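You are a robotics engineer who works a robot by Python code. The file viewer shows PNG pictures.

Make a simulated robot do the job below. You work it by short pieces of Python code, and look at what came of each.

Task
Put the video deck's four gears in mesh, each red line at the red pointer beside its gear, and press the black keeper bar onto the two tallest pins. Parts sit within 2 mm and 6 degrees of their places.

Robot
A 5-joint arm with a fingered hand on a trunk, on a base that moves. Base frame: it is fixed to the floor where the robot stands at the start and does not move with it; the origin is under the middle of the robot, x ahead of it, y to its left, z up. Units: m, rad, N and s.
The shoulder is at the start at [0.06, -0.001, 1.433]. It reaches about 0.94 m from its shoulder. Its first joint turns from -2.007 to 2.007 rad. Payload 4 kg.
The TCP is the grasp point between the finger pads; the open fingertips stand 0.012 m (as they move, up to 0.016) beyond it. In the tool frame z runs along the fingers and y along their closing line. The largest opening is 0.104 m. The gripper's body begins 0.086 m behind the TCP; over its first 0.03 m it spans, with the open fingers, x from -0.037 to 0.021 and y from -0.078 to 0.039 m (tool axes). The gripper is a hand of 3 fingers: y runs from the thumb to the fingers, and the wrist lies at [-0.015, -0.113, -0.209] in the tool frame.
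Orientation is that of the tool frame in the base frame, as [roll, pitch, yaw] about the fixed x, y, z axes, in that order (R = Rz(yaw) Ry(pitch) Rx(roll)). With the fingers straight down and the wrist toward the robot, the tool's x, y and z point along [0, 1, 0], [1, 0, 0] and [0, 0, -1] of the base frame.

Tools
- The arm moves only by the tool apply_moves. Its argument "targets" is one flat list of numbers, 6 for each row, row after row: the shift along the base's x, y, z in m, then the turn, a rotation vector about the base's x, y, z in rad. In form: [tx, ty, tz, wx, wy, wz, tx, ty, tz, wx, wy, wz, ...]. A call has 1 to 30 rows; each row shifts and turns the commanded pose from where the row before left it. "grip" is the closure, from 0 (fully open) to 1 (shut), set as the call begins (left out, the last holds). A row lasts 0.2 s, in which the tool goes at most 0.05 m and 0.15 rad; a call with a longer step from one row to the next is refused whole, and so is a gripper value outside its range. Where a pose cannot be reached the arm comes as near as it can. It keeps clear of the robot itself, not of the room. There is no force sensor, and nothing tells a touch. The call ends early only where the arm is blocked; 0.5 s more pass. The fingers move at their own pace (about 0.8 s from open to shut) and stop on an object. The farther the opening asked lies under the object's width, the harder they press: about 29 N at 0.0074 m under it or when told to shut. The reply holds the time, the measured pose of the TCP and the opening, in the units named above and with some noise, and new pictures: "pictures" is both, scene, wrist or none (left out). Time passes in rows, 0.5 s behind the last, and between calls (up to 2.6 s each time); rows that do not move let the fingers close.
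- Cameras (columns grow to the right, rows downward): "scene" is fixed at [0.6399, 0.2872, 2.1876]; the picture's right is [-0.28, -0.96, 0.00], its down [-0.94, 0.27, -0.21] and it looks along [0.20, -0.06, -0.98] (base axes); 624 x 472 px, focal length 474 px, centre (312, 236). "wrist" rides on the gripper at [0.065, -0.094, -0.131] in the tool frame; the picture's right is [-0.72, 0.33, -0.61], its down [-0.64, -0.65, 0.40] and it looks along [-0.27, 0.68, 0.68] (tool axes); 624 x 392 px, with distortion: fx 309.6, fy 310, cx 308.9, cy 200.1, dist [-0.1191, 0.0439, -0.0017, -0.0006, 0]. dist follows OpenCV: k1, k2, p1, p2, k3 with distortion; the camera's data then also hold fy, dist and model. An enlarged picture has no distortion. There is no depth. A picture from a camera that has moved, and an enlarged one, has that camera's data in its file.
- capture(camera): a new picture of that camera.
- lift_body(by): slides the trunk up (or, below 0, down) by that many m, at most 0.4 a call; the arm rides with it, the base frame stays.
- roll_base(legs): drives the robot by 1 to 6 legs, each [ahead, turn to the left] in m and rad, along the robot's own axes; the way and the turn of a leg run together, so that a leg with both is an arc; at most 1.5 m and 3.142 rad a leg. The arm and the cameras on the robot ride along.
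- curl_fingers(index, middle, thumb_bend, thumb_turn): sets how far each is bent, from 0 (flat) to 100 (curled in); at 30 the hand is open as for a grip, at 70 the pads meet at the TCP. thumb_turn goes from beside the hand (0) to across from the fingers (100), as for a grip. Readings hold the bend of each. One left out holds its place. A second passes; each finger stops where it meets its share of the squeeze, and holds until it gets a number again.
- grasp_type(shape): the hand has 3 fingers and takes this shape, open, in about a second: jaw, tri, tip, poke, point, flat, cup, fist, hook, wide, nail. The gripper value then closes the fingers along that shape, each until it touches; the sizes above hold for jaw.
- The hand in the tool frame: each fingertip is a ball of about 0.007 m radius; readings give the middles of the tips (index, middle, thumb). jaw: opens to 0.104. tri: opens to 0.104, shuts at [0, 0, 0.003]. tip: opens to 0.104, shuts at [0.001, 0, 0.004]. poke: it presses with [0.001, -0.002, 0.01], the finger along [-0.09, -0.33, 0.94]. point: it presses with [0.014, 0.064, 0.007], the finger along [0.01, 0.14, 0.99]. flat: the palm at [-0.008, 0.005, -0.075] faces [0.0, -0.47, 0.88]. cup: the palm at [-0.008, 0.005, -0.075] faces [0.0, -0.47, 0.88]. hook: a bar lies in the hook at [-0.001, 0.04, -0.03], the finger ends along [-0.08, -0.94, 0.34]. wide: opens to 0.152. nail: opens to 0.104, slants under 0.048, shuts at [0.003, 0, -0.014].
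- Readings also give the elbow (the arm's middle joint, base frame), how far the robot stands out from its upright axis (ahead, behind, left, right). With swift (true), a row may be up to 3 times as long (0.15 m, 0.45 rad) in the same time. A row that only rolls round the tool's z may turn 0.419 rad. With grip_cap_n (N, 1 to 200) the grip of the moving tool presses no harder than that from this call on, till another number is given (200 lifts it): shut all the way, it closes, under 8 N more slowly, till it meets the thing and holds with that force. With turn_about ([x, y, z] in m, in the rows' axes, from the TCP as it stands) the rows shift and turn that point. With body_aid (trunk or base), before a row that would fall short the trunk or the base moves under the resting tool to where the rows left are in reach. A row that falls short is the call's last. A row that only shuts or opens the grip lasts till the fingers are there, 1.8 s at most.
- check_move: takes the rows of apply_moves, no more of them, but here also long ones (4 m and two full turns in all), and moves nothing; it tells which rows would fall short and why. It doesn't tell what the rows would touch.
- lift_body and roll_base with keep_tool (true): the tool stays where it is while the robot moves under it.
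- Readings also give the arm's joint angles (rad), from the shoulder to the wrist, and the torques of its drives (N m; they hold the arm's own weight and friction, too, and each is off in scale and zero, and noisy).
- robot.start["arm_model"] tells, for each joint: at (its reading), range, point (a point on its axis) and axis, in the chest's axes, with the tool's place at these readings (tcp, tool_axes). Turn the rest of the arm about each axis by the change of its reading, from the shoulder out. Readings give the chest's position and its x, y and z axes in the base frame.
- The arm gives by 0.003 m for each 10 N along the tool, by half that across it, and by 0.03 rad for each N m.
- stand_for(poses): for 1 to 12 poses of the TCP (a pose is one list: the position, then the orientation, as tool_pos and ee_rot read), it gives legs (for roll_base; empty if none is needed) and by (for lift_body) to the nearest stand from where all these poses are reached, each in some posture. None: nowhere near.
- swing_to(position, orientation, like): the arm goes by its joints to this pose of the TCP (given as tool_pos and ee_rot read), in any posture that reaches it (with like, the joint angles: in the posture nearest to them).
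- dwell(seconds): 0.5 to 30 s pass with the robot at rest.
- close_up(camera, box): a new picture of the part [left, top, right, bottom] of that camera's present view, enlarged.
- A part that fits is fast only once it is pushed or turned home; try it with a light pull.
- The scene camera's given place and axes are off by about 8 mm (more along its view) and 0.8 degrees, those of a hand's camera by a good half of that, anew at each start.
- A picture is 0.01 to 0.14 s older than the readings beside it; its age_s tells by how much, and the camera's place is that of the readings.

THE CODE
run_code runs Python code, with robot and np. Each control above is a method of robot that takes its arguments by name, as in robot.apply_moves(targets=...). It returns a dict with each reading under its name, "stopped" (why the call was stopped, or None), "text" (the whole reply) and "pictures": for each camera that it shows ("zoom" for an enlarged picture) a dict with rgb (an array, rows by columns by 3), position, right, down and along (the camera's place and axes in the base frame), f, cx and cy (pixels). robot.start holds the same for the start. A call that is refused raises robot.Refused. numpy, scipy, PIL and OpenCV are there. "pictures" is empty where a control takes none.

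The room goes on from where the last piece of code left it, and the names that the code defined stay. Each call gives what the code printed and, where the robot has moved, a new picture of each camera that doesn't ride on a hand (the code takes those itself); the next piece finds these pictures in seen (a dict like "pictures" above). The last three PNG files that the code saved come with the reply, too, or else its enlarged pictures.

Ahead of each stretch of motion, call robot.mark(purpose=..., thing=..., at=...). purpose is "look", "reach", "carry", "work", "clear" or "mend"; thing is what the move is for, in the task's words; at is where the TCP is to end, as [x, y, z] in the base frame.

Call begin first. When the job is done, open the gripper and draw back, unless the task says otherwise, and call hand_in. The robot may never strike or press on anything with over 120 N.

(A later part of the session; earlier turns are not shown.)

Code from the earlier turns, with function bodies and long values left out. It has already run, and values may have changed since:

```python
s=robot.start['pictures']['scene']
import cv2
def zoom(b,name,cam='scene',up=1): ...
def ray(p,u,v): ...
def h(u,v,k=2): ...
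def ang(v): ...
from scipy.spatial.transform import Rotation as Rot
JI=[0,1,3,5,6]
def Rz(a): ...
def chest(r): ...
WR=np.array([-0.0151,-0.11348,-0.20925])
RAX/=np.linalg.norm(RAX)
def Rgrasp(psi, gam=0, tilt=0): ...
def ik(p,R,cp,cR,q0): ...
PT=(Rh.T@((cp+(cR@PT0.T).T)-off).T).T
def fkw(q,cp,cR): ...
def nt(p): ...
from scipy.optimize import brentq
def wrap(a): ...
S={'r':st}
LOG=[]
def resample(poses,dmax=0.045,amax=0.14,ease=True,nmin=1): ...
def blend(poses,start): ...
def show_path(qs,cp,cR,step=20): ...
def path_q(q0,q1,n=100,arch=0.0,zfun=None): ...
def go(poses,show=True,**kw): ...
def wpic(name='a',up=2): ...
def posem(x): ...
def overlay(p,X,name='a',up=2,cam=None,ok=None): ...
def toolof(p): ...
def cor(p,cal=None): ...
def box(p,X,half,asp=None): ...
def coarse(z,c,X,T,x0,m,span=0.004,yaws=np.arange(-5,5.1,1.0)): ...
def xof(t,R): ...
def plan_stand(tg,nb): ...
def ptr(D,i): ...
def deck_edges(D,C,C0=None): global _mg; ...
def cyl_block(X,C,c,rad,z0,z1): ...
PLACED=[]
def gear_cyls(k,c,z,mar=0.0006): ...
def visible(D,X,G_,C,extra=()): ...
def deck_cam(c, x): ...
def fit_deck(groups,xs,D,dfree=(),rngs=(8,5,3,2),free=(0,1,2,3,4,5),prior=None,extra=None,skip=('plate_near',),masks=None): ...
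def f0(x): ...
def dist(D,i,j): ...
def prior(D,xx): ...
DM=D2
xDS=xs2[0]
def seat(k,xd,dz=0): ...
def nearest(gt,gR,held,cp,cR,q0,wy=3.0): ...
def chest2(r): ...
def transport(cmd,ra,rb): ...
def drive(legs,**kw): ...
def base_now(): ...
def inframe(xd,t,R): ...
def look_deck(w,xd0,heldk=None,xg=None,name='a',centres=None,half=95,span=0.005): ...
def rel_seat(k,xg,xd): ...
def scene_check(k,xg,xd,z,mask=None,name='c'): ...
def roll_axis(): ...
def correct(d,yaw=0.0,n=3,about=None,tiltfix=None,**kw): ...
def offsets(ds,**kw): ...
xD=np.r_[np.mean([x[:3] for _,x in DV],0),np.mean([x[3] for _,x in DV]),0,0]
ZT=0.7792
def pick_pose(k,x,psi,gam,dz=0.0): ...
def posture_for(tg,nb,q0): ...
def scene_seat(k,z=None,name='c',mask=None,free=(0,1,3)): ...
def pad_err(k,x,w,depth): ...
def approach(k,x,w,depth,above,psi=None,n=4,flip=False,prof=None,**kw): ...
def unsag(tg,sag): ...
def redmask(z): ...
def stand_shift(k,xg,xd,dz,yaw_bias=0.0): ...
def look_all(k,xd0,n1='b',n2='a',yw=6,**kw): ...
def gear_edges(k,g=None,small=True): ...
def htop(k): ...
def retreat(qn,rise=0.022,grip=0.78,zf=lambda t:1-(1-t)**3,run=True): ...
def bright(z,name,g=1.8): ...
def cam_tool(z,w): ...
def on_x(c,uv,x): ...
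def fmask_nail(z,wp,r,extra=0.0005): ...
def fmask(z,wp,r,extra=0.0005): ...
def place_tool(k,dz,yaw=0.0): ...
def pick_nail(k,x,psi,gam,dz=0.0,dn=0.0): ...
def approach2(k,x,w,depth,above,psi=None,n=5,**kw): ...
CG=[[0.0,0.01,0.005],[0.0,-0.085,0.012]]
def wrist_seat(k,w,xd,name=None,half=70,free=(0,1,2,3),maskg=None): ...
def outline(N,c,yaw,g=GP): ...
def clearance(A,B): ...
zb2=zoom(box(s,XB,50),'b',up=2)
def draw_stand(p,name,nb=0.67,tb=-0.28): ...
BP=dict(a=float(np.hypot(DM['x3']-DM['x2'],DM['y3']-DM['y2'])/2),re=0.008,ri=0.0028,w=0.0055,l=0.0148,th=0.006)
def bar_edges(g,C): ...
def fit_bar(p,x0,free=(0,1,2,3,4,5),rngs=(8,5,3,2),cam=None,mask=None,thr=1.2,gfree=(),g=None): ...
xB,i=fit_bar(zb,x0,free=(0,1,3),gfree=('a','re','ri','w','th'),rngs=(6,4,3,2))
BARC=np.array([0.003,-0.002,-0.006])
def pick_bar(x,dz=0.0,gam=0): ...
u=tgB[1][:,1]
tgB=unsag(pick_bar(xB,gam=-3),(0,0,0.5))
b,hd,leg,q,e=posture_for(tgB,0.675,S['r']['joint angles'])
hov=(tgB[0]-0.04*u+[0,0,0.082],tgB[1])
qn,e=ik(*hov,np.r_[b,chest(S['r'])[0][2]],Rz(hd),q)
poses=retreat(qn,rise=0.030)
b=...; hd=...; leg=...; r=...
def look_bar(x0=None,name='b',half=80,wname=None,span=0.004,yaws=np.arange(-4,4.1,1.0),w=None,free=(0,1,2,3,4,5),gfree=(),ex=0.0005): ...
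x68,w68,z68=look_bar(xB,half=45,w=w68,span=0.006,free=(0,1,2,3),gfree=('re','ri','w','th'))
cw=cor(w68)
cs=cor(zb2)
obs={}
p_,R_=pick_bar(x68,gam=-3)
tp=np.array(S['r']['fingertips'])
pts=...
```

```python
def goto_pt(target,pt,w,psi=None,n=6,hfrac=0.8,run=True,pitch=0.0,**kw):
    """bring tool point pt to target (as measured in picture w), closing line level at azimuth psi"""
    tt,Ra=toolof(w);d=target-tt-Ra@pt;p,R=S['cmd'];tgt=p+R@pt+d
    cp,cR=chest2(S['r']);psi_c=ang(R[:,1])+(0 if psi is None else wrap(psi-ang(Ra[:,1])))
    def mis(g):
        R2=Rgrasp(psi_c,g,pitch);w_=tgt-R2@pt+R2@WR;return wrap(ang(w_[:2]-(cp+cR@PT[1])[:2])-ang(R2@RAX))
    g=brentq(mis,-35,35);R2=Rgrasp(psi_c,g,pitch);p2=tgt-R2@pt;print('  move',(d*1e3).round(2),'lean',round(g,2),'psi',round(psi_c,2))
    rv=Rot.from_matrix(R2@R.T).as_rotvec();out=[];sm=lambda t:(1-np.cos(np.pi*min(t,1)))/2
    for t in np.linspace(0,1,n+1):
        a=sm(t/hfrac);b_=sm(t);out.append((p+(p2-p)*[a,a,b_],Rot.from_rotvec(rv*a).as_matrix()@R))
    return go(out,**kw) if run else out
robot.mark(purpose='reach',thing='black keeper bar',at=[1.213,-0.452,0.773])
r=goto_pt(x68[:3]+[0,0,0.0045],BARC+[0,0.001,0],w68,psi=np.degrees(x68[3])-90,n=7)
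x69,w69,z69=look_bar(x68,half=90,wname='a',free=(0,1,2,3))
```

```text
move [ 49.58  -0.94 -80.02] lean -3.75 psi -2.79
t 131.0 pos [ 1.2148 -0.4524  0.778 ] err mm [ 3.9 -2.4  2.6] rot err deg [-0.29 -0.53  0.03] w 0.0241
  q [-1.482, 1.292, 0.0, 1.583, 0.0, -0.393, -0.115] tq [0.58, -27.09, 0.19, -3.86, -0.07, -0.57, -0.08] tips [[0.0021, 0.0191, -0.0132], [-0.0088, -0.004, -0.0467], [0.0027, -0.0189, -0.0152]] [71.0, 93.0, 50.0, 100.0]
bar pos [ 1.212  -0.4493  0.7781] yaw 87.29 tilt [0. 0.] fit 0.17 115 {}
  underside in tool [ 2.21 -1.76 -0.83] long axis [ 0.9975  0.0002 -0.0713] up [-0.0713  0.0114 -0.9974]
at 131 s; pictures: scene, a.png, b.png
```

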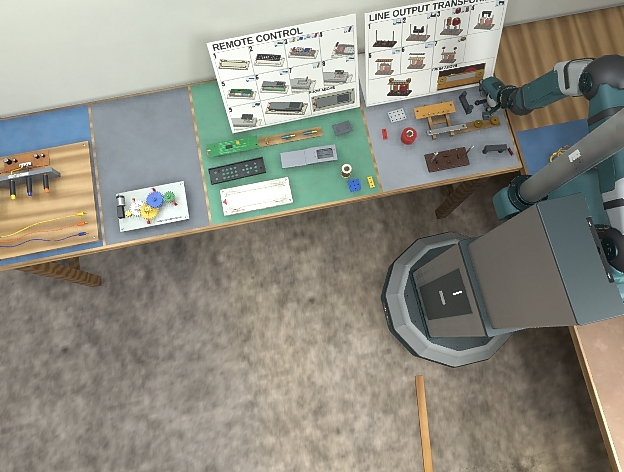

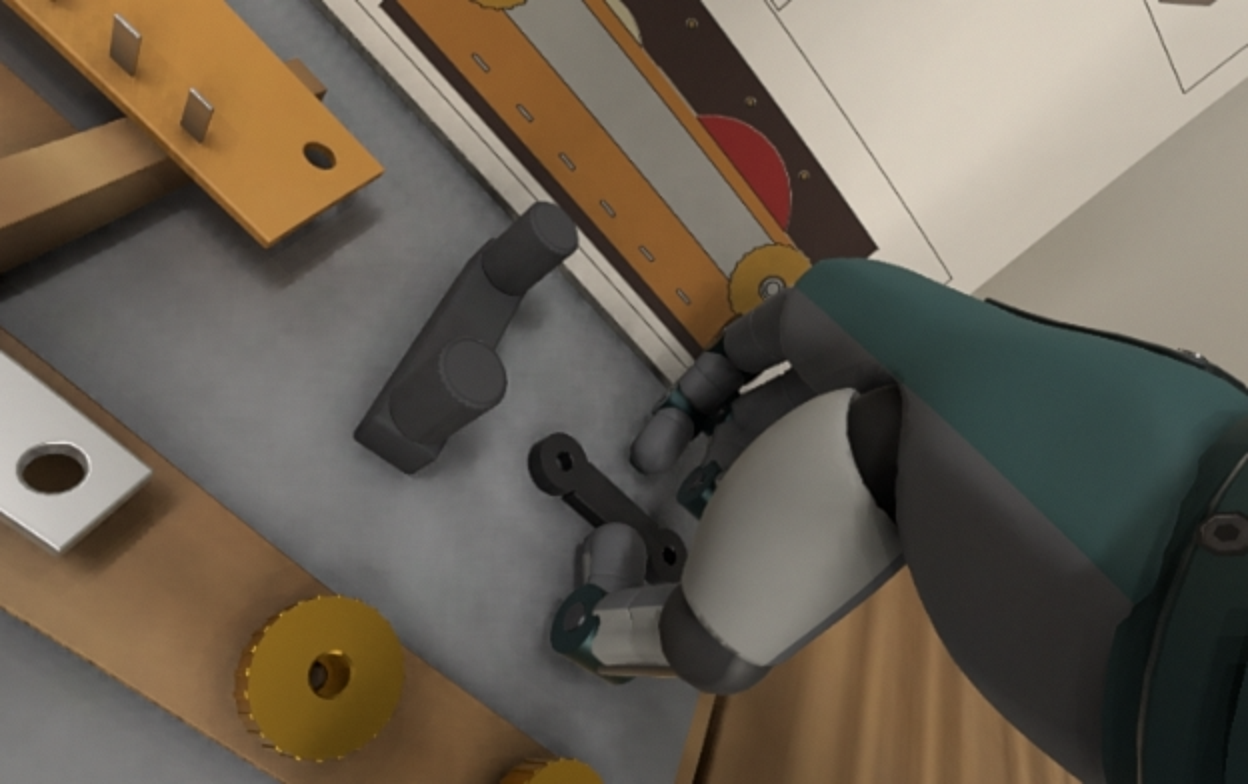

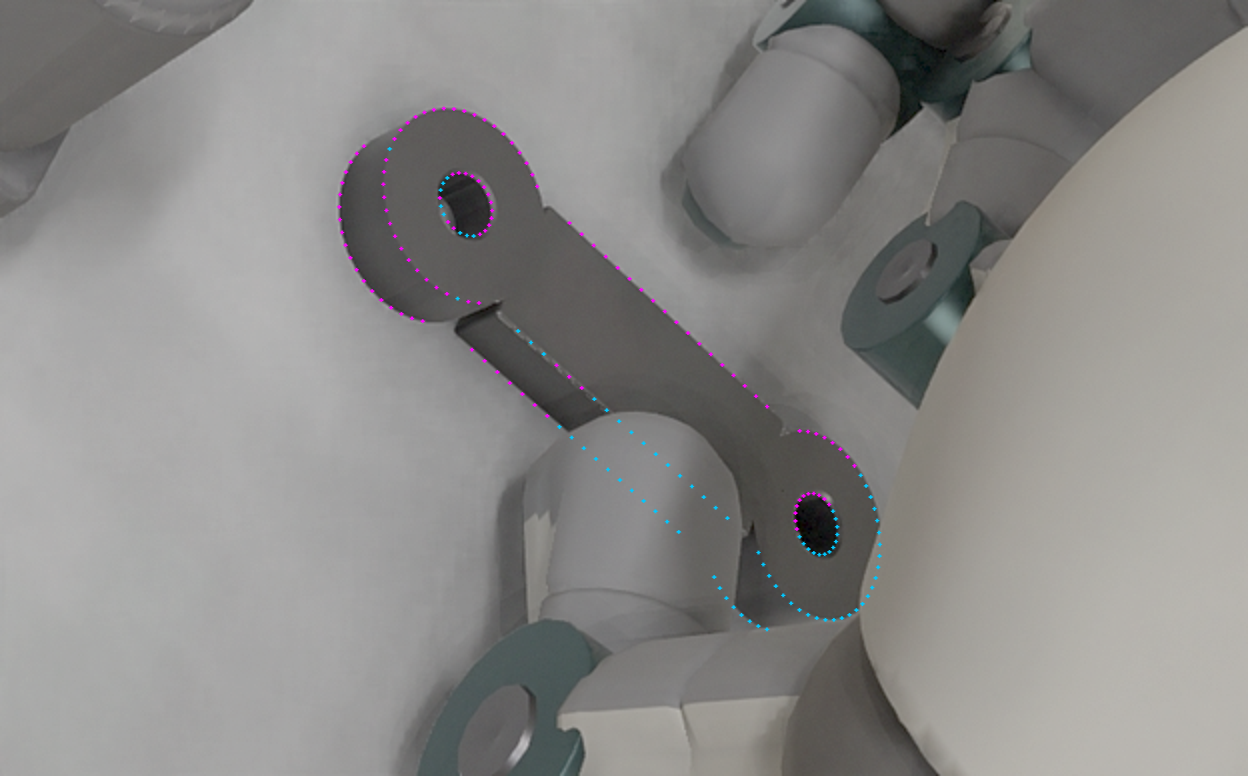

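```python
r=offsets([[-0.1,-0.7,-1.8],[-0.2,-1.2,-3.8],[-0.2,-1.2,-5.3]])
x70,w70,z70=look_bar(x69,half=90,wname=None,free=(0,1,2,3))
```

```text
t 131.9 pos [ 1.2153 -0.4538  0.7739] err mm [ 4.6 -2.6  3.8] rot err deg [-0.41 -0.59  0.04] w 0.0247
  q [-1.478, 1.306, 0.0, 1.573, 0.0, -0.398, -0.117] tq [-0.31, -24.71, 0.18, -1.99, -0.07, -0.06, -0.04] tips [[0.0019, 0.0189, -0.0137], [-0.0088, -0.004, -0.0467], [0.0027, -0.0189, -0.0152]] [72.0, 93.0, 50.0, 100.0]
bar pos [ 1.2119 -0.4491  0.778 ] yaw 87.24 tilt [0. 0.] fit 0.18 111 {}
  underside in tool [ 3.08 -1.85 -5.42] long axis [ 0.9974 -0.0002 -0.0723] up [-0.0723  0.0133 -0.9973]
at 132 s; pictures: scene, b.png
```

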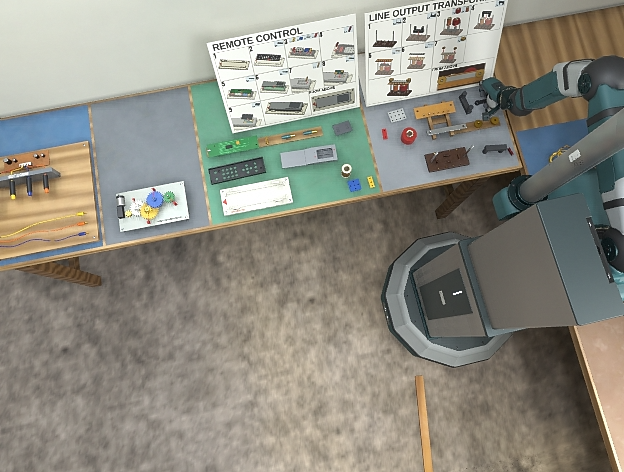

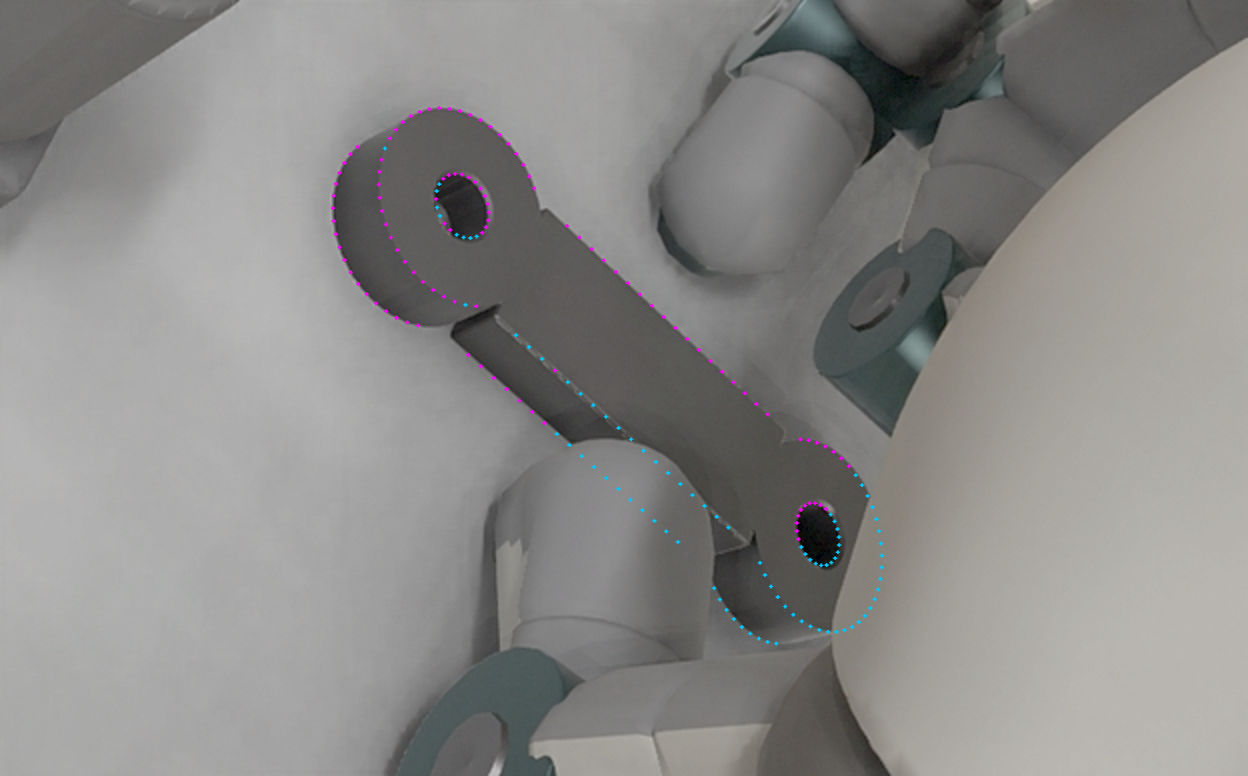

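```python
r=offsets([[0,0,-0.1],[0,0,-0.3],[0,0,-0.4],[0,0,-0.4]],grip=1.0,grip_cap_n=6)
x71,w71,z71=look_bar(x70,half=90,wname=None,span=0.005)
```

```text
t 133.4 pos [ 1.2146 -0.4534  0.7738] err mm [ 3.9 -2.2  4.1] rot err deg [-0.41 -0.59  0.04] w 0.0087
  q [-1.48, 1.307, 0.0, 1.571, 0.0, -0.396, -0.115] tq [0.38, -25.11, 0.1, -1.7, -0.07, -0.06, -0.09] tips [[0.003, 0.0106, -0.0135], [-0.0087, -0.0038, -0.0507], [0.0027, -0.0137, -0.0161]] [75.0, 96.0, 50.0, 100.0]
bar pos [ 1.2131 -0.4485  0.7775] yaw 86.49 tilt [ 0.06 -0.05] fit 0.19 98 {}
  underside in tool [ 3.21 -0.76 -6.03] long axis [ 0.9973  0.0149 -0.0715] up [-0.0717  0.0112 -0.9974]
at 133 s; pictures: scene, b.png
```

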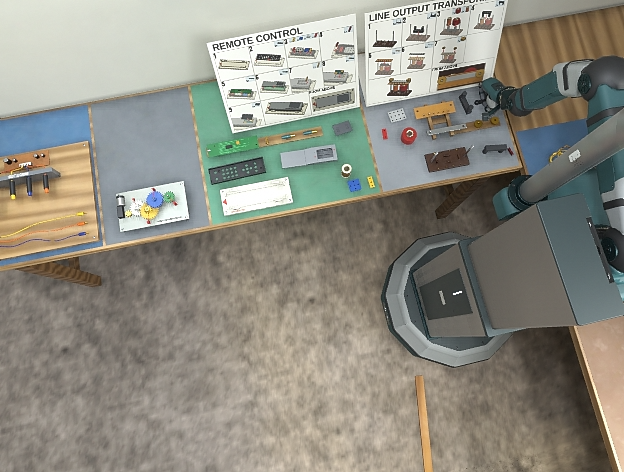

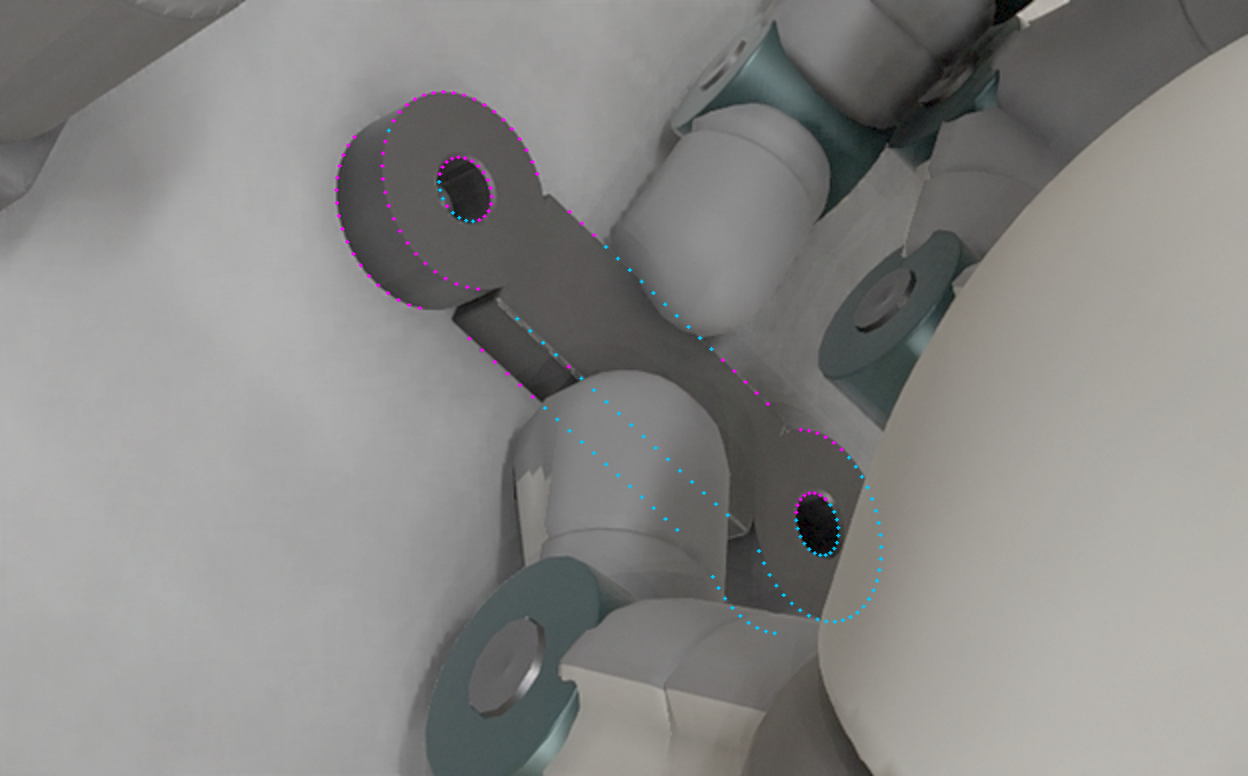

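```python
robot.mark(purpose='carry',thing='black keeper bar',at=[1.213,-0.452,0.790])
r=offsets([[0,0,3],[0,0,9],[0,0,16]])
w72=wpic('a')
x72,w72,z72=look_bar(None,half=90,w=w72,span=0.004)
```

```text
t 134.3 pos [ 1.2137 -0.4528  0.7892] err mm [ 3.  -1.6  3.5] rot err deg [-0.41 -0.59  0.04] w 0.0076
  q [-1.482, 1.264, 0.0, 1.609, 0.0, -0.391, -0.115] tq [0.23, -26.5, 0.05, -3.49, -0.03, -0.46, -0.04] tips [[0.003, 0.0106, -0.0135], [-0.0095, -0.0028, -0.0582], [0.0027, -0.0137, -0.0161]] [75.0, 100.0, 50.0, 100.0]
bar pos [ 1.2122 -0.4486  0.7936] yaw 86.04 tilt [-1.91  2.32] fit 0.21 86 {}
  underside in tool [ 2.91 -0.97 -5.69] long axis [ 0.9991  0.0226 -0.0358] up [-0.0369  0.0515 -0.998 ]
at 134 s; pictures: scene, a.png, b.png
```

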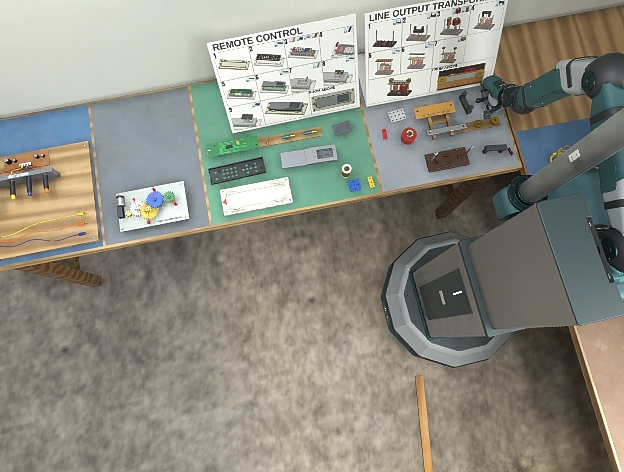

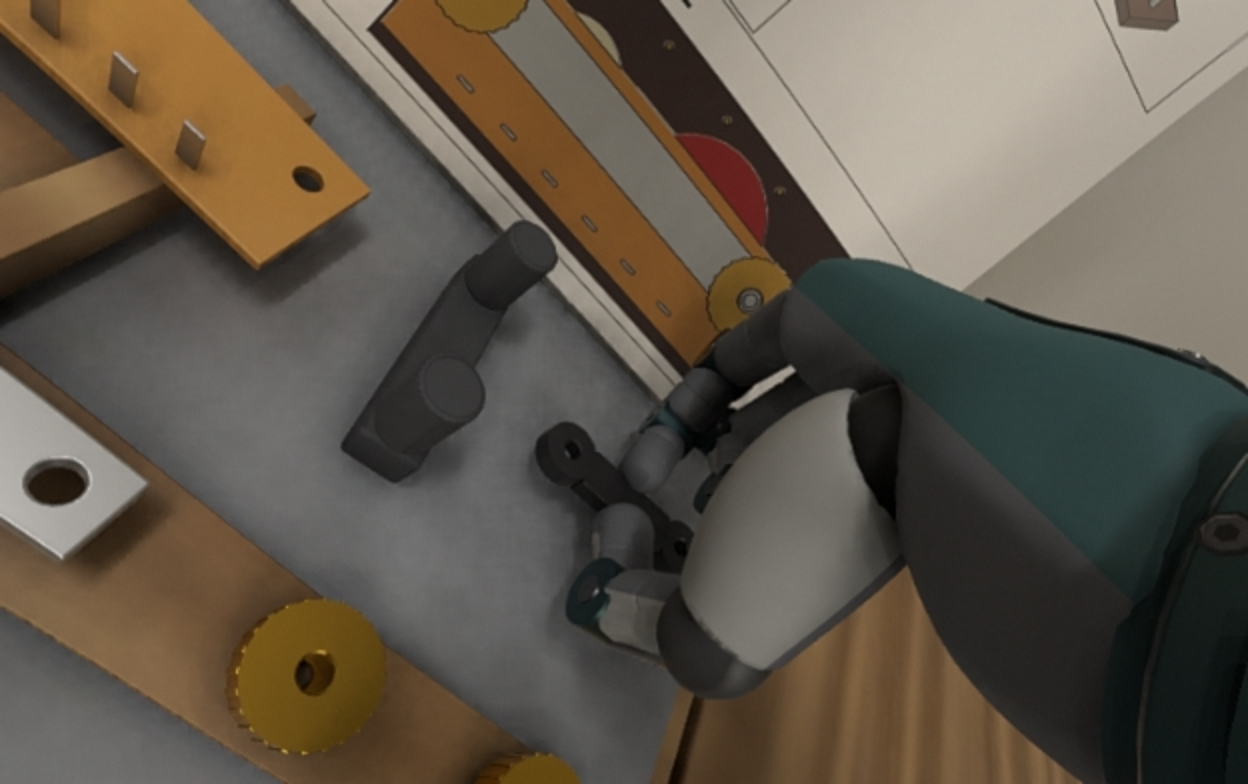

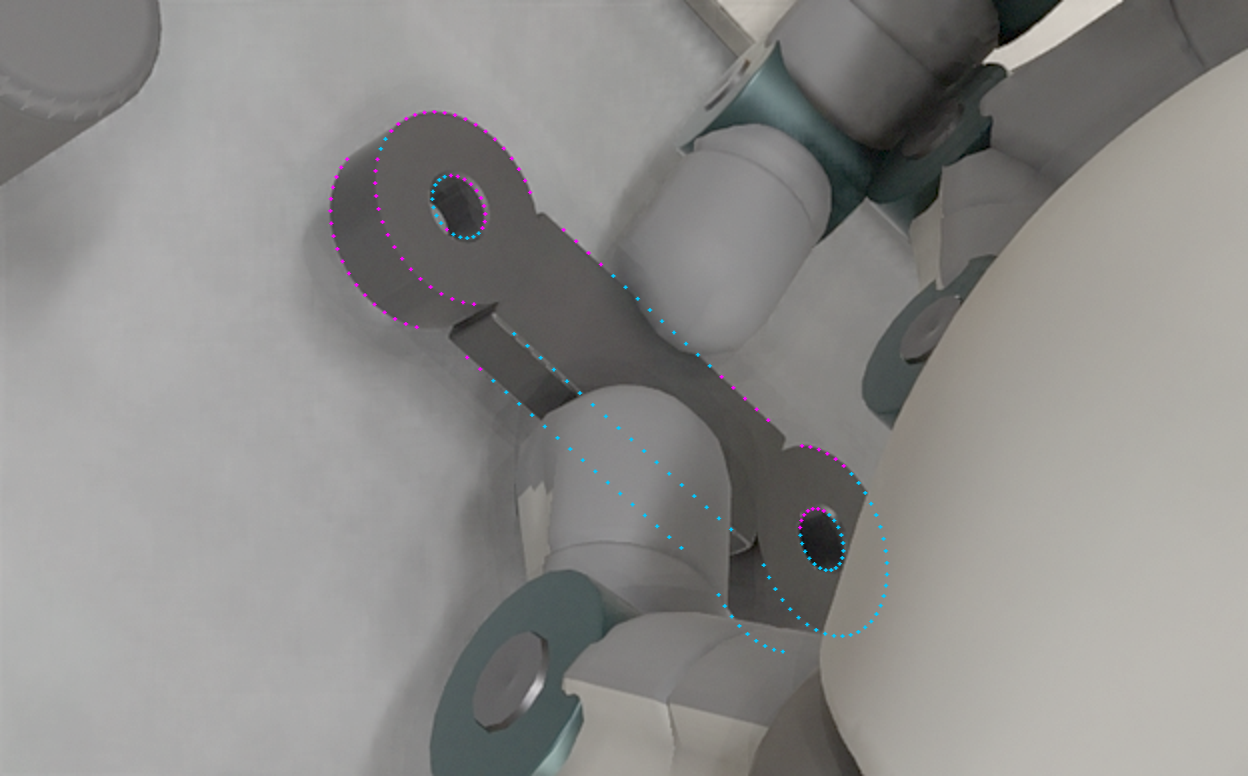

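```python
HB=DM['hs2']+htop('blue')
def bar_seat(xd,dz=0):
    t,R=posem(xd);a=np.array([DM['x2'],DM['y2']]);b_=np.array([DM['x3'],DM['y3']])
    return t+R@np.r_[(a+b_)/2,HB+dz],R@Rz(ang(a-b_))
def place_bar(dz,xd=None):
    gt,gR=bar_seat(xD if xd is None else xd,dz);R=gR@S['held'][1].T;return gt-R@S['held'][0],R
def rel_bar(x,xd):
    t,R=posem(x);ts,Rs=bar_seat(xd);Rd=posem(xd)[1];e=np.degrees(Rot.from_matrix(R@Rs.T).as_rotvec())
    d=Rd.T@(t-ts);d2=Rd.T@(t+R@[BP['a'],0,0]-ts-Rs@[BP['a'],0,0]);d3=Rd.T@(t-R@[BP['a'],0,0]-ts+Rs@[BP['a'],0,0])
    print('bar vs seat: mid',(d*1e3).round(2),'blue end',(d2*1e3).round(2),'green end',(d3*1e3).round(2),'rot',e.round(2));return d,e
tgK=unsag(place_bar(0.039),(-0.3,-0.5,0.3))
b,hd,leg,q,e=posture_for(tgK,0.632,S['r']['joint angles']);print('base',nt(b).round(3),hd,leg,q[JI].round(3),e)
cp,cR=chest2(S['r']);q0,_=ik(*S['cmd'],cp,cR,S['r']['joint angles'])
qs=path_q(q0,q,zfun=lambda t:1-(1-t)**4);show_path(qs,cp,cR,10)
poses=resample(blend([fkw(q_,cp,cR) for q_ in qs],S['cmd']),0.025,0.08);print(len(poses))
for P in poses: print(np.r_[nt(P[0]),P[0][2]].round(3))
```

```text
base [0.632 0.767] -93.0183382786589 [-1.0362737359079213, -0.003560493085860256] [-1.52   0.984  2.124 -0.655 -0.051] 1.0576761560493843e-08
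tcp [ 1.244 -0.348  0.786] wrist [ 1.131 -0.353  0.995] elbow [ 1.002 -0.347  1.328] cam [ 1.148 -0.278  0.912] [-1.48  1.26  1.62 -0.38 -0.11]
tcp [ 1.234 -0.346  0.811] wrist [ 1.12  -0.351  1.02 ] elbow [ 0.996 -0.345  1.354] cam [ 1.137 -0.276  0.937] [-1.49  1.18  1.71 -0.4  -0.1 ]
tcp [ 1.224 -0.343  0.829] wrist [ 1.109 -0.349  1.038] elbow [ 0.99  -0.344  1.374] cam [ 1.127 -0.273  0.955] [-1.49  1.12  1.79 -0.42 -0.1 ]
tcp [ 1.214 -0.34   0.841] wrist [ 1.098 -0.347  1.049] elbow [ 0.985 -0.342  1.387] cam [ 1.116 -0.271  0.967] [-1.49  1.08  1.85 -0.44 -0.09]
tcp [ 1.204 -0.338  0.849] wrist [ 1.087 -0.345  1.057] elbow [ 0.98  -0.341  1.397] cam [ 1.105 -0.269  0.975] [-1.5   1.05  1.9  -0.47 -0.09]
tcp [ 1.194 -0.335  0.854] wrist [ 1.076 -0.343  1.061] elbow [ 0.977 -0.34   1.404] cam [ 1.095 -0.266  0.98 ] [-1.5   1.02  1.94 -0.49 -0.08]
tcp [ 1.183 -0.333  0.857] wrist [ 1.065 -0.341  1.063] elbow [ 0.975 -0.338  1.409] cam [ 1.084 -0.264  0.982] [-1.5   1.01  1.98 -0.52 -0.07]
tcp [ 1.173 -0.33   0.858] wrist [ 1.054 -0.339  1.064] elbow [ 0.974 -0.337  1.412] cam [ 1.074 -0.262  0.983] [-1.51  1.    2.02 -0.56 -0.07]
tcp [ 1.163 -0.328  0.858] wrist [ 1.043 -0.338  1.064] elbow [ 0.973 -0.336  1.414] cam [ 1.063 -0.26   0.983] [-1.51  0.99  2.06 -0.59 -0.06]
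tcp [ 1.153 -0.326  0.859] wrist [ 1.032 -0.336  1.064] elbow [ 0.972 -0.335  1.415] cam [ 1.052 -0.258  0.983] [-1.52  0.99  2.09 -0.62 -0.06]
tcp [ 1.143 -0.323  0.859] wrist [ 1.021 -0.335  1.063] elbow [ 0.971 -0.334  1.416] cam [ 1.042 -0.257  0.983] [-1.52  0.98  2.12 -0.66 -0.05]
8
[ 1.244 -0.348  0.786]
[ 1.239 -0.347  0.798]
[ 1.229 -0.344  0.82 ]
[ 1.215 -0.34   0.84 ]
[ 1.195 -0.335  0.853]
[ 1.172 -0.33   0.858]
[ 1.152 -0.326  0.859]
[ 1.143 -0.323  0.859]
at 134 s; pictures: none, as the robot has not moved
```

```python
robot.mark(purpose='carry',thing='black keeper bar',at=[float(v) for v in tgK[0]])
h0=S['held']
r=go(poses)
x73,w73,z73=look_bar(None,name=None,half=90,span=0.004)
if np.linalg.norm(S['held'][0]-h0[0])<0.0015:
    tgK=unsag(place_bar(0.039),(-0.3,-0.5,0.3))
    b,hd,leg,q,e=posture_for(tgK,0.632,S['r']['joint angles']);print('base',nt(b).round(3),hd,leg,q[JI].round(3),e)
    r=drive([leg])
    x74,w74,z74=look_bar(None,name='b',half=90,wname='a',span=0.004)
```

```text
t 136.2 pos [ 1.1161 -0.4197  0.8609] err mm [ 4.4 -1.9  2.3] rot err deg [-0.48 -0.66  0.22] w 0.0076
  q [-1.515, 0.988, 0.0, 2.115, 0.0, -0.661, -0.063] tq [0.44, -23.73, 0.23, -1.79, -0.1, -0.7, -0.02] tips [[0.003, 0.0106, -0.0135], [-0.0091, -0.002, -0.0591], [0.0027, -0.0137, -0.0161]] [75.0, 100.0, 50.0, 100.0]
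bar pos [ 1.1137 -0.4163  0.8648] yaw 85.61 tilt [-1.37 -0.19] fit 0.19 96 {}
  underside in tool [ 2.77 -0.78 -5.35] long axis [ 0.9996  0.0207 -0.017 ] up [-0.018   0.0493 -0.9986]
base [0.632 0.755] -92.95504680397096 [-1.025070107076729, -0.002455851409183828] [-1.54   0.983  2.124 -0.652 -0.021] 6.937078646546095e-07
t 141.6 base [0.6932 0.7035] -93.07 nt [0.632  0.7589] stopped None tool [1.1702, 0.6038, 0.8606] cmd [1.1632 0.6074 0.8586] chest z [0.0002, -0.0004, 1.0]
bar pos [1.1661 0.609  0.8654] yaw 85.41 tilt [-2.39 -3.46] fit 0.17 99 {}
  underside in tool [ 2.77 -1.   -5.18] long axis [ 0.9998  0.02   -0.0033] up [-0.003  -0.0112 -0.9999]
at 142 s; pictures: scene, a.png, b.png
```

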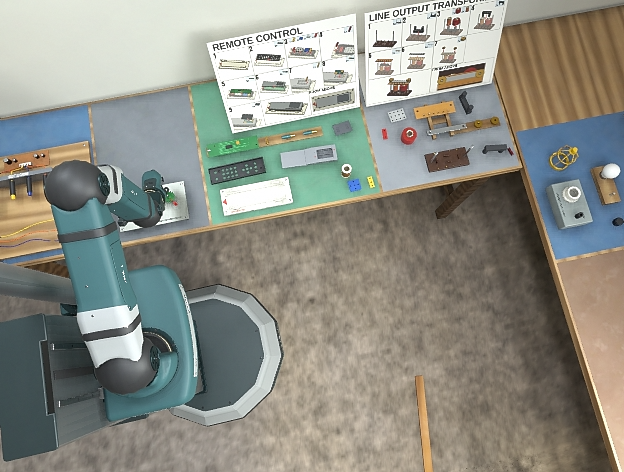

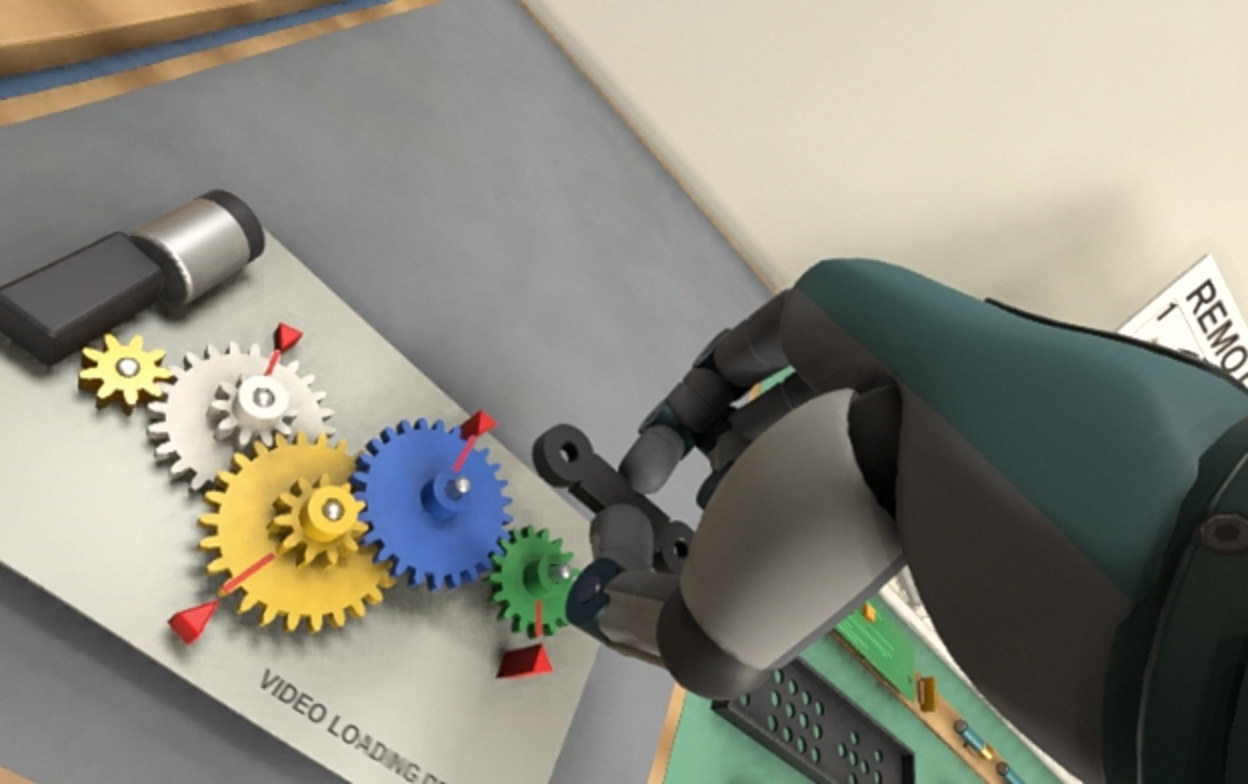

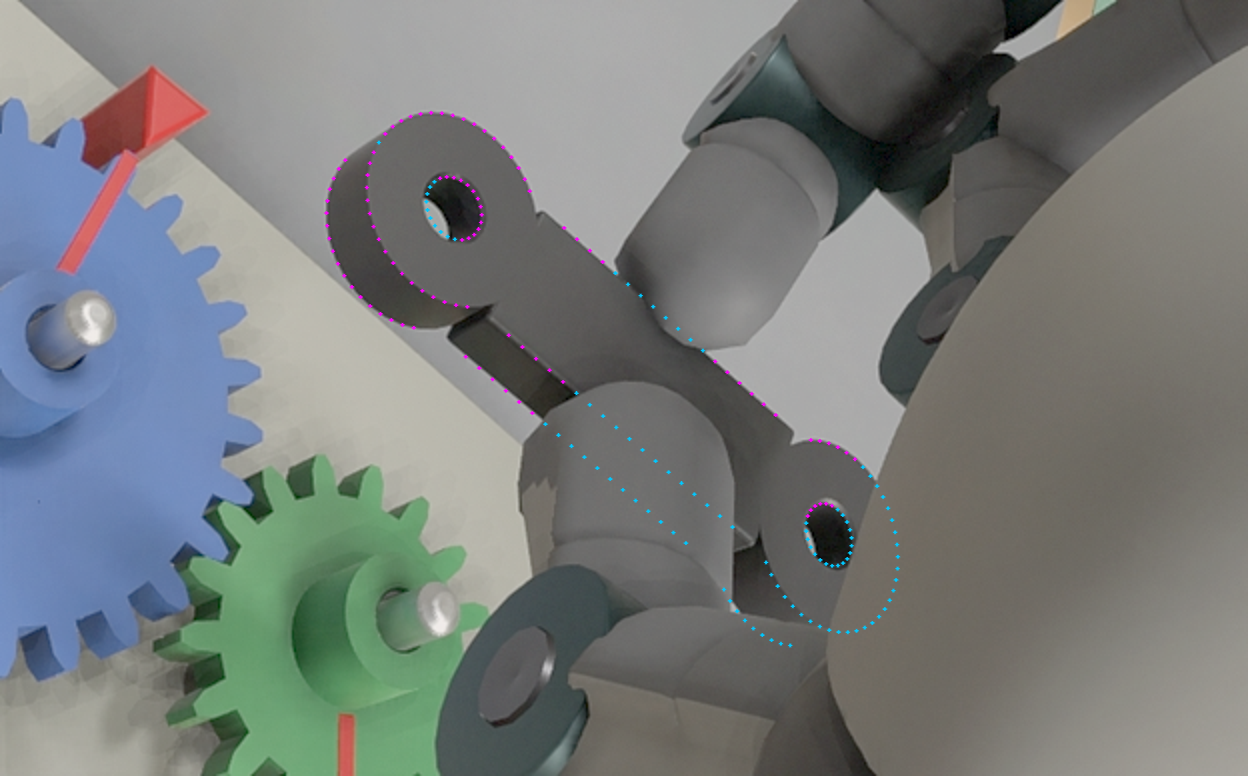

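```python
def mk_polys(z,polys):
    out=[]
    for P in polys:
        uv=np.array([h(*p_) for p_ in P]);d=np.array(z['along'])+np.outer((uv[:,0]-z['cx'])/z['f'],z['right'])+np.outer((uv[:,1]-z['cy'])/z['f'],z['down']);out.append(d@toolof(w74)[1])
    return out
POLY=mk_polys(z74,[[(515,430),(570,392),(600,376),(650,376),(703,407),(739,470),(739,601),(830,624),(830,776),(426,776),(436,680),(486,597),(526,567)],
 [(824,650),(841,550),(876,460),(926,370),(996,250),(1248,46),(1248,776),(824,776)],
 [(609,258),(696,131),(840,190),(820,250),(752,352),(695,354),(657,338)]])
def pmask(z,w):
    Rt=toolof(w)[1];ps=[]
    for D in POLY:
        d=D@Rt.T;ps.append(np.c_[z['cx']+z['f']*(d@z['right'])/(d@z['along']),z['cy']+z['f']*(d@z['down'])/(d@z['along'])].astype(np.float32))
    return lambda uv:np.array([all(cv2.pointPolygonTest(P,(float(a),float(b_)),True)<-2.0 for P in ps) for a,b_ in uv])
_be=bar_edges
def bar_edges(g,C):
    X,T,tag=_be(g,C);k=tag!='hole';X,T,tag=list(X[k]),list(T[k]),list(tag[k])
    for sg in(-1,1):
        c=np.array([sg*g['a'],0,0]);d=C[:2]-c[:2];d/=np.linalg.norm(d)
        for a in np.radians(np.arange(0,360,12)):
            e=np.array([np.cos(a),np.sin(a),0]);t=np.array([-e[1],e[0],0]);f=e[:2]@d
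            if f<-0.2: X.append(c+g['ri']*e+[0,0,g['th']-g['ch']]);T.append(t);tag.append('holefar')
            elif f>0.2: X.append(c+(g['ri']+g['ch'])*e+[0,0,g['th']]);T.append(t);tag.append('holenear')
            else: X.append(c+(g['ri']+g['ch']/2)*e+[0,0,g['th']-g['ch']/2]);T.append(t);tag.append('holeside')
    for sg in(-1,1):
        for s2 in(-1,1):
            if s2*C[1]>0 and sg*C[0]>g['l']:
                for zz in(0.0015,0.003,0.0045): X.append(np.array([sg*g['l'],s2*g['w'],zz]));T.append(np.array([0,0,1.]));tag.append('end')
    return np.array(X),np.array(T),np.array(tag)
BP['ch']=0.0003
x_,i=fit_bar(z68,x68,free=(0,1,2,3),gfree=('re','ri','w','th','ch','l'),rngs=(4,3,2,1.5),mask=fmask(z68,w68,LOG[-1]) and None);print({k:round(v*1e3,2) for k,v in i['g'].items()},i['med'],i['n'],len(i['ok']))
zz=dict(z68);zz['rgb']=(255*(z68['rgb']/255.)**0.55).astype(np.uint8);overlay(zz,i['X'],'c',cam=cor(z68),ok=i['ok'])
BP.update(i['g'])
x74b,i=fit_bar(z74,x74,rngs=(4,3,2,1.5),mask=pmask(z74,w74));print(x74b[:3].round(4),np.degrees(x74b[3:]).round(2),i['med'],i['n'])
zz=dict(z74);zz['rgb']=(255*(z74['rgb']/255.)**0.55).astype(np.uint8);overlay(zz,i['X'],'b',cam=cor(z74),ok=i['ok'])
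xd74=look_deck(w74,xD,'bar',x74b,name='a',centres=CG);rel_bar(x74b,xd74)
```

```text
{'a': 21.51, 're': np.float64(7.97), 'ri': np.float64(2.6), 'w': np.float64(5.78), 'l': np.float64(14.7), 'th': np.float64(5.92), 'ch': np.float64(0.17)} 0.14948966821489276 193 214
[1.1657 0.6092 0.8658] [85.47 -2.48 -3.38] 0.15227545210345708 129
deck [1.1569 0.6989 0.795 ] [ 0.05 -0.05  0.  ] [(0.2, 123, 127), (0.14, 41, 43), (0.23, 204, 211)]
bar vs seat: mid [  2.68 -10.23  39.96] blue end [  2.63 -10.25  39.15] green end [  2.72 -10.22  40.76] rot [-2.43 -3.38  0.2 ]
at 142 s; pictures: c.png, b.png, a.png
```

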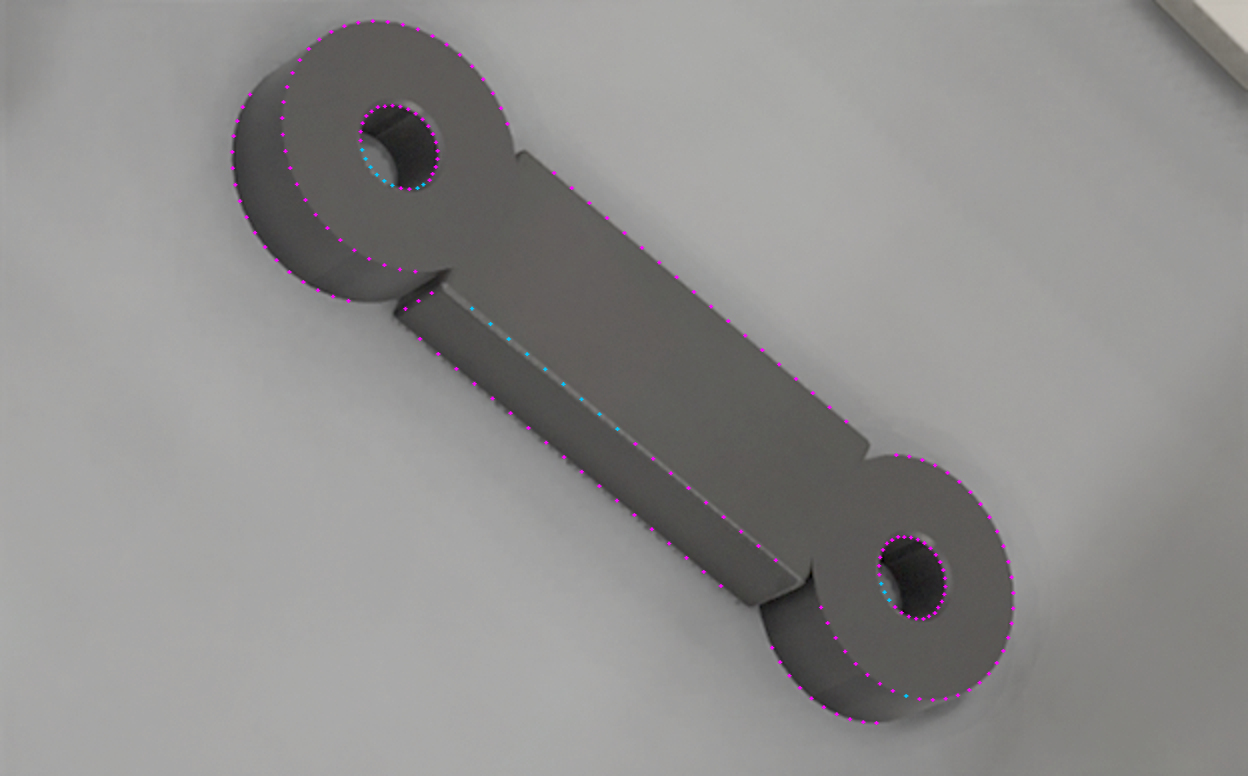

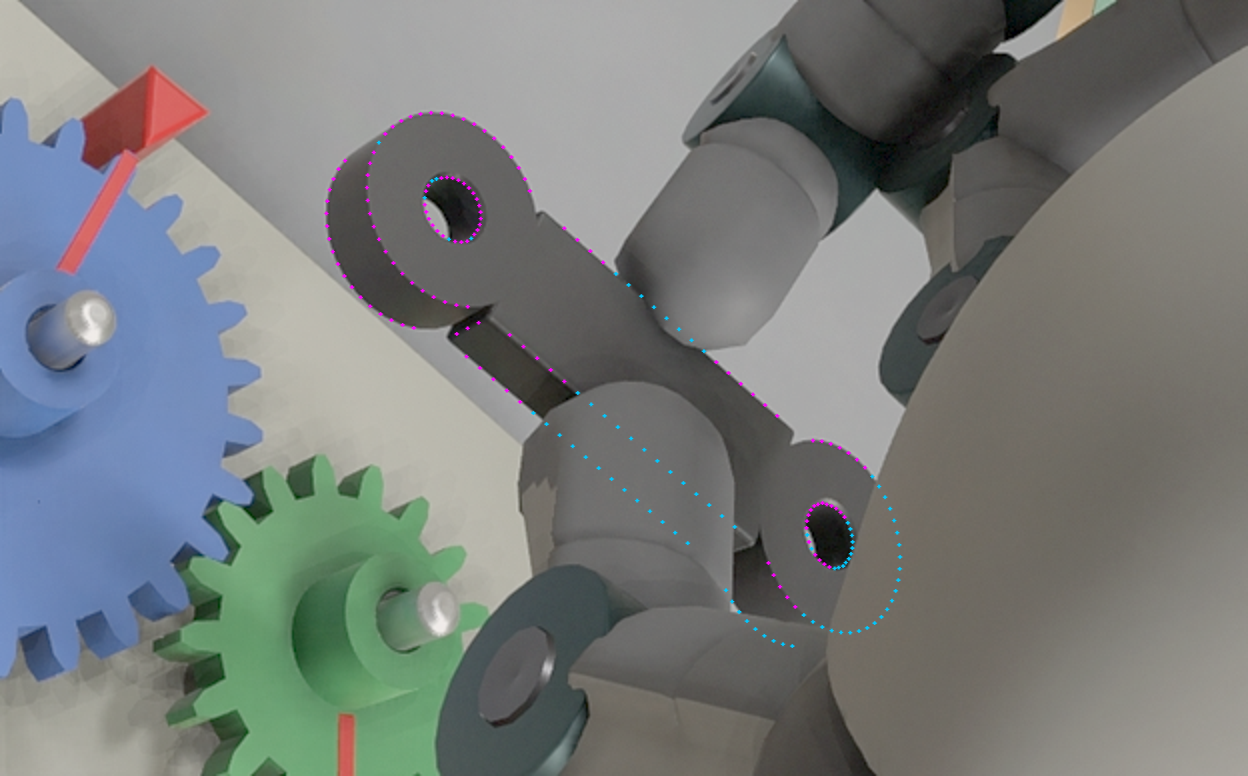

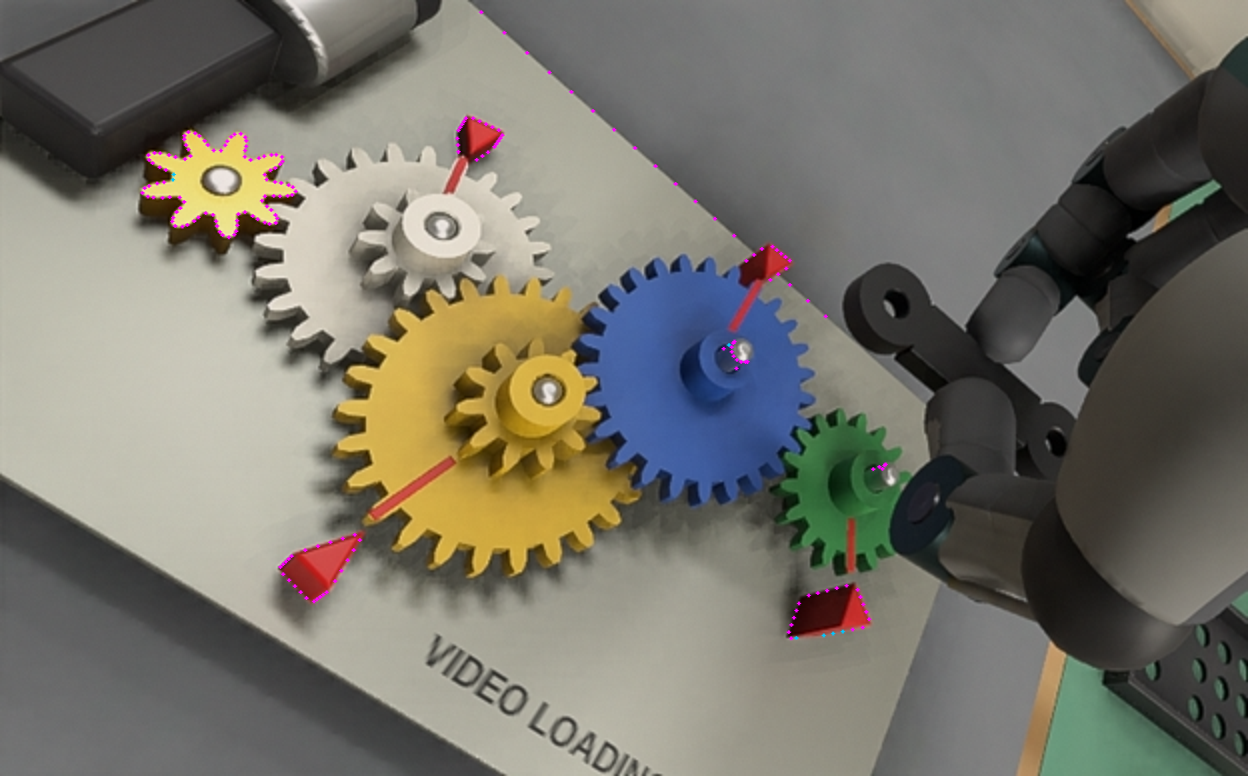

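```python
def look_bar2(xd0,n1='b',n2=None,x0=None,half=90,free=(0,1,2,3,4,5),poly=True,span=0.003):
    w=wpic(None);tt,Rt=toolof(w)
    if x0 is None: x0=xof(tt+Rt@S['held'][0],Rt@S['held'][1])
    z=zoom(box(w,posem(x0)[0]+[0,0,0.003],half),None,cam='wrist');m=pmask(z,w) if poly else fmask(z,w,S['r'],0.0005);c=cor(z)
    t,R=posem(x0);X,T,tag=bar_edges(BP,R.T@(c['position']-t));res=[]
    for x in [x0]+[a[1] for a in coarse(z,c,X,T,x0,m,span,np.arange(-3,3.1,1.0))[:2]]:
        x,i=fit_bar(z,x,free=free,rngs=(7,4,2.5,1.5),cam=c,mask=m);res.append((i['n']*(1.2-i['med']),x,i))
    res.sort(key=lambda a:-a[0]);_,x,i=res[0]
    if n1: zz=dict(z);zz['rgb']=(255*(z['rgb']/255.)**0.6).astype(np.uint8);overlay(zz,i['X'],n1,cam=c,ok=i['ok'])
    t,R=posem(x);Rg=Rt.T@R;print('fit',round(i['med'],2),i['n'],'underside in tool',(Rt.T@(t-tt)*1e3).round(2),'long',Rg[:,0].round(3),'up',Rg[:,2].round(3))
    S['held']=(Rt.T@(t-tt),Rg);S['w']=w;S['z']=z
    xd=look_deck(w,xd0,'bar',x,name=n2,centres=CG);d,e=rel_bar(x,xd);return x,xd,d,e
tt,Rt=toolof(w74);t_,R_=posem(x74b);S['held']=(Rt.T@(t_-tt),Rt.T@R_)
ts,Rs=bar_seat(xd74,0.0115)
r=correct(ts-t_,yaw=-0.2,n=5,tiltfix=(2.43,3.38))
x75,xd75,d75,e75=look_bar2(xd74,n2='a')
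```

```text
plan q [-1.538  1.053  2.058 -0.597 -0.021] left-over rot [-1.06  0.1  -0.02]
t 142.9 pos [1.1657 0.6152 0.8313] err mm [ 5.5 -2.5  1.4] rot err deg [-0.43 -0.78  0.24] w 0.0075
  q [-1.532, 1.058, 0.0, 2.046, 0.0, -0.602, -0.033] tq [0.1, -24.08, 0.4, -1.32, -0.17, -0.62, 0.02] tips [[0.003, 0.0106, -0.0135], [-0.0091, -0.002, -0.0591], [0.0027, -0.0137, -0.0161]] [75.0, 100.0, 50.0, 100.0]
fit 0.16 129 underside in tool [ 2.94 -1.39 -5.68] long [1.    0.02  0.001] up [ 0.002 -0.01  -1.   ]
deck [1.1576 0.6989 0.7945] [ 0.09  0.01 -0.06] [(0.21, 113, 123), (0.36, 6, 6), (0.18, 170, 174)]
bar vs seat: mid [ 0.74 -0.29 11.58] blue end [ 0.8  -0.3  11.13] green end [ 0.67 -0.28 12.03] rot [-1.2  -0.03 -0.17]
at 143 s; pictures: scene, b.png, a.png
```

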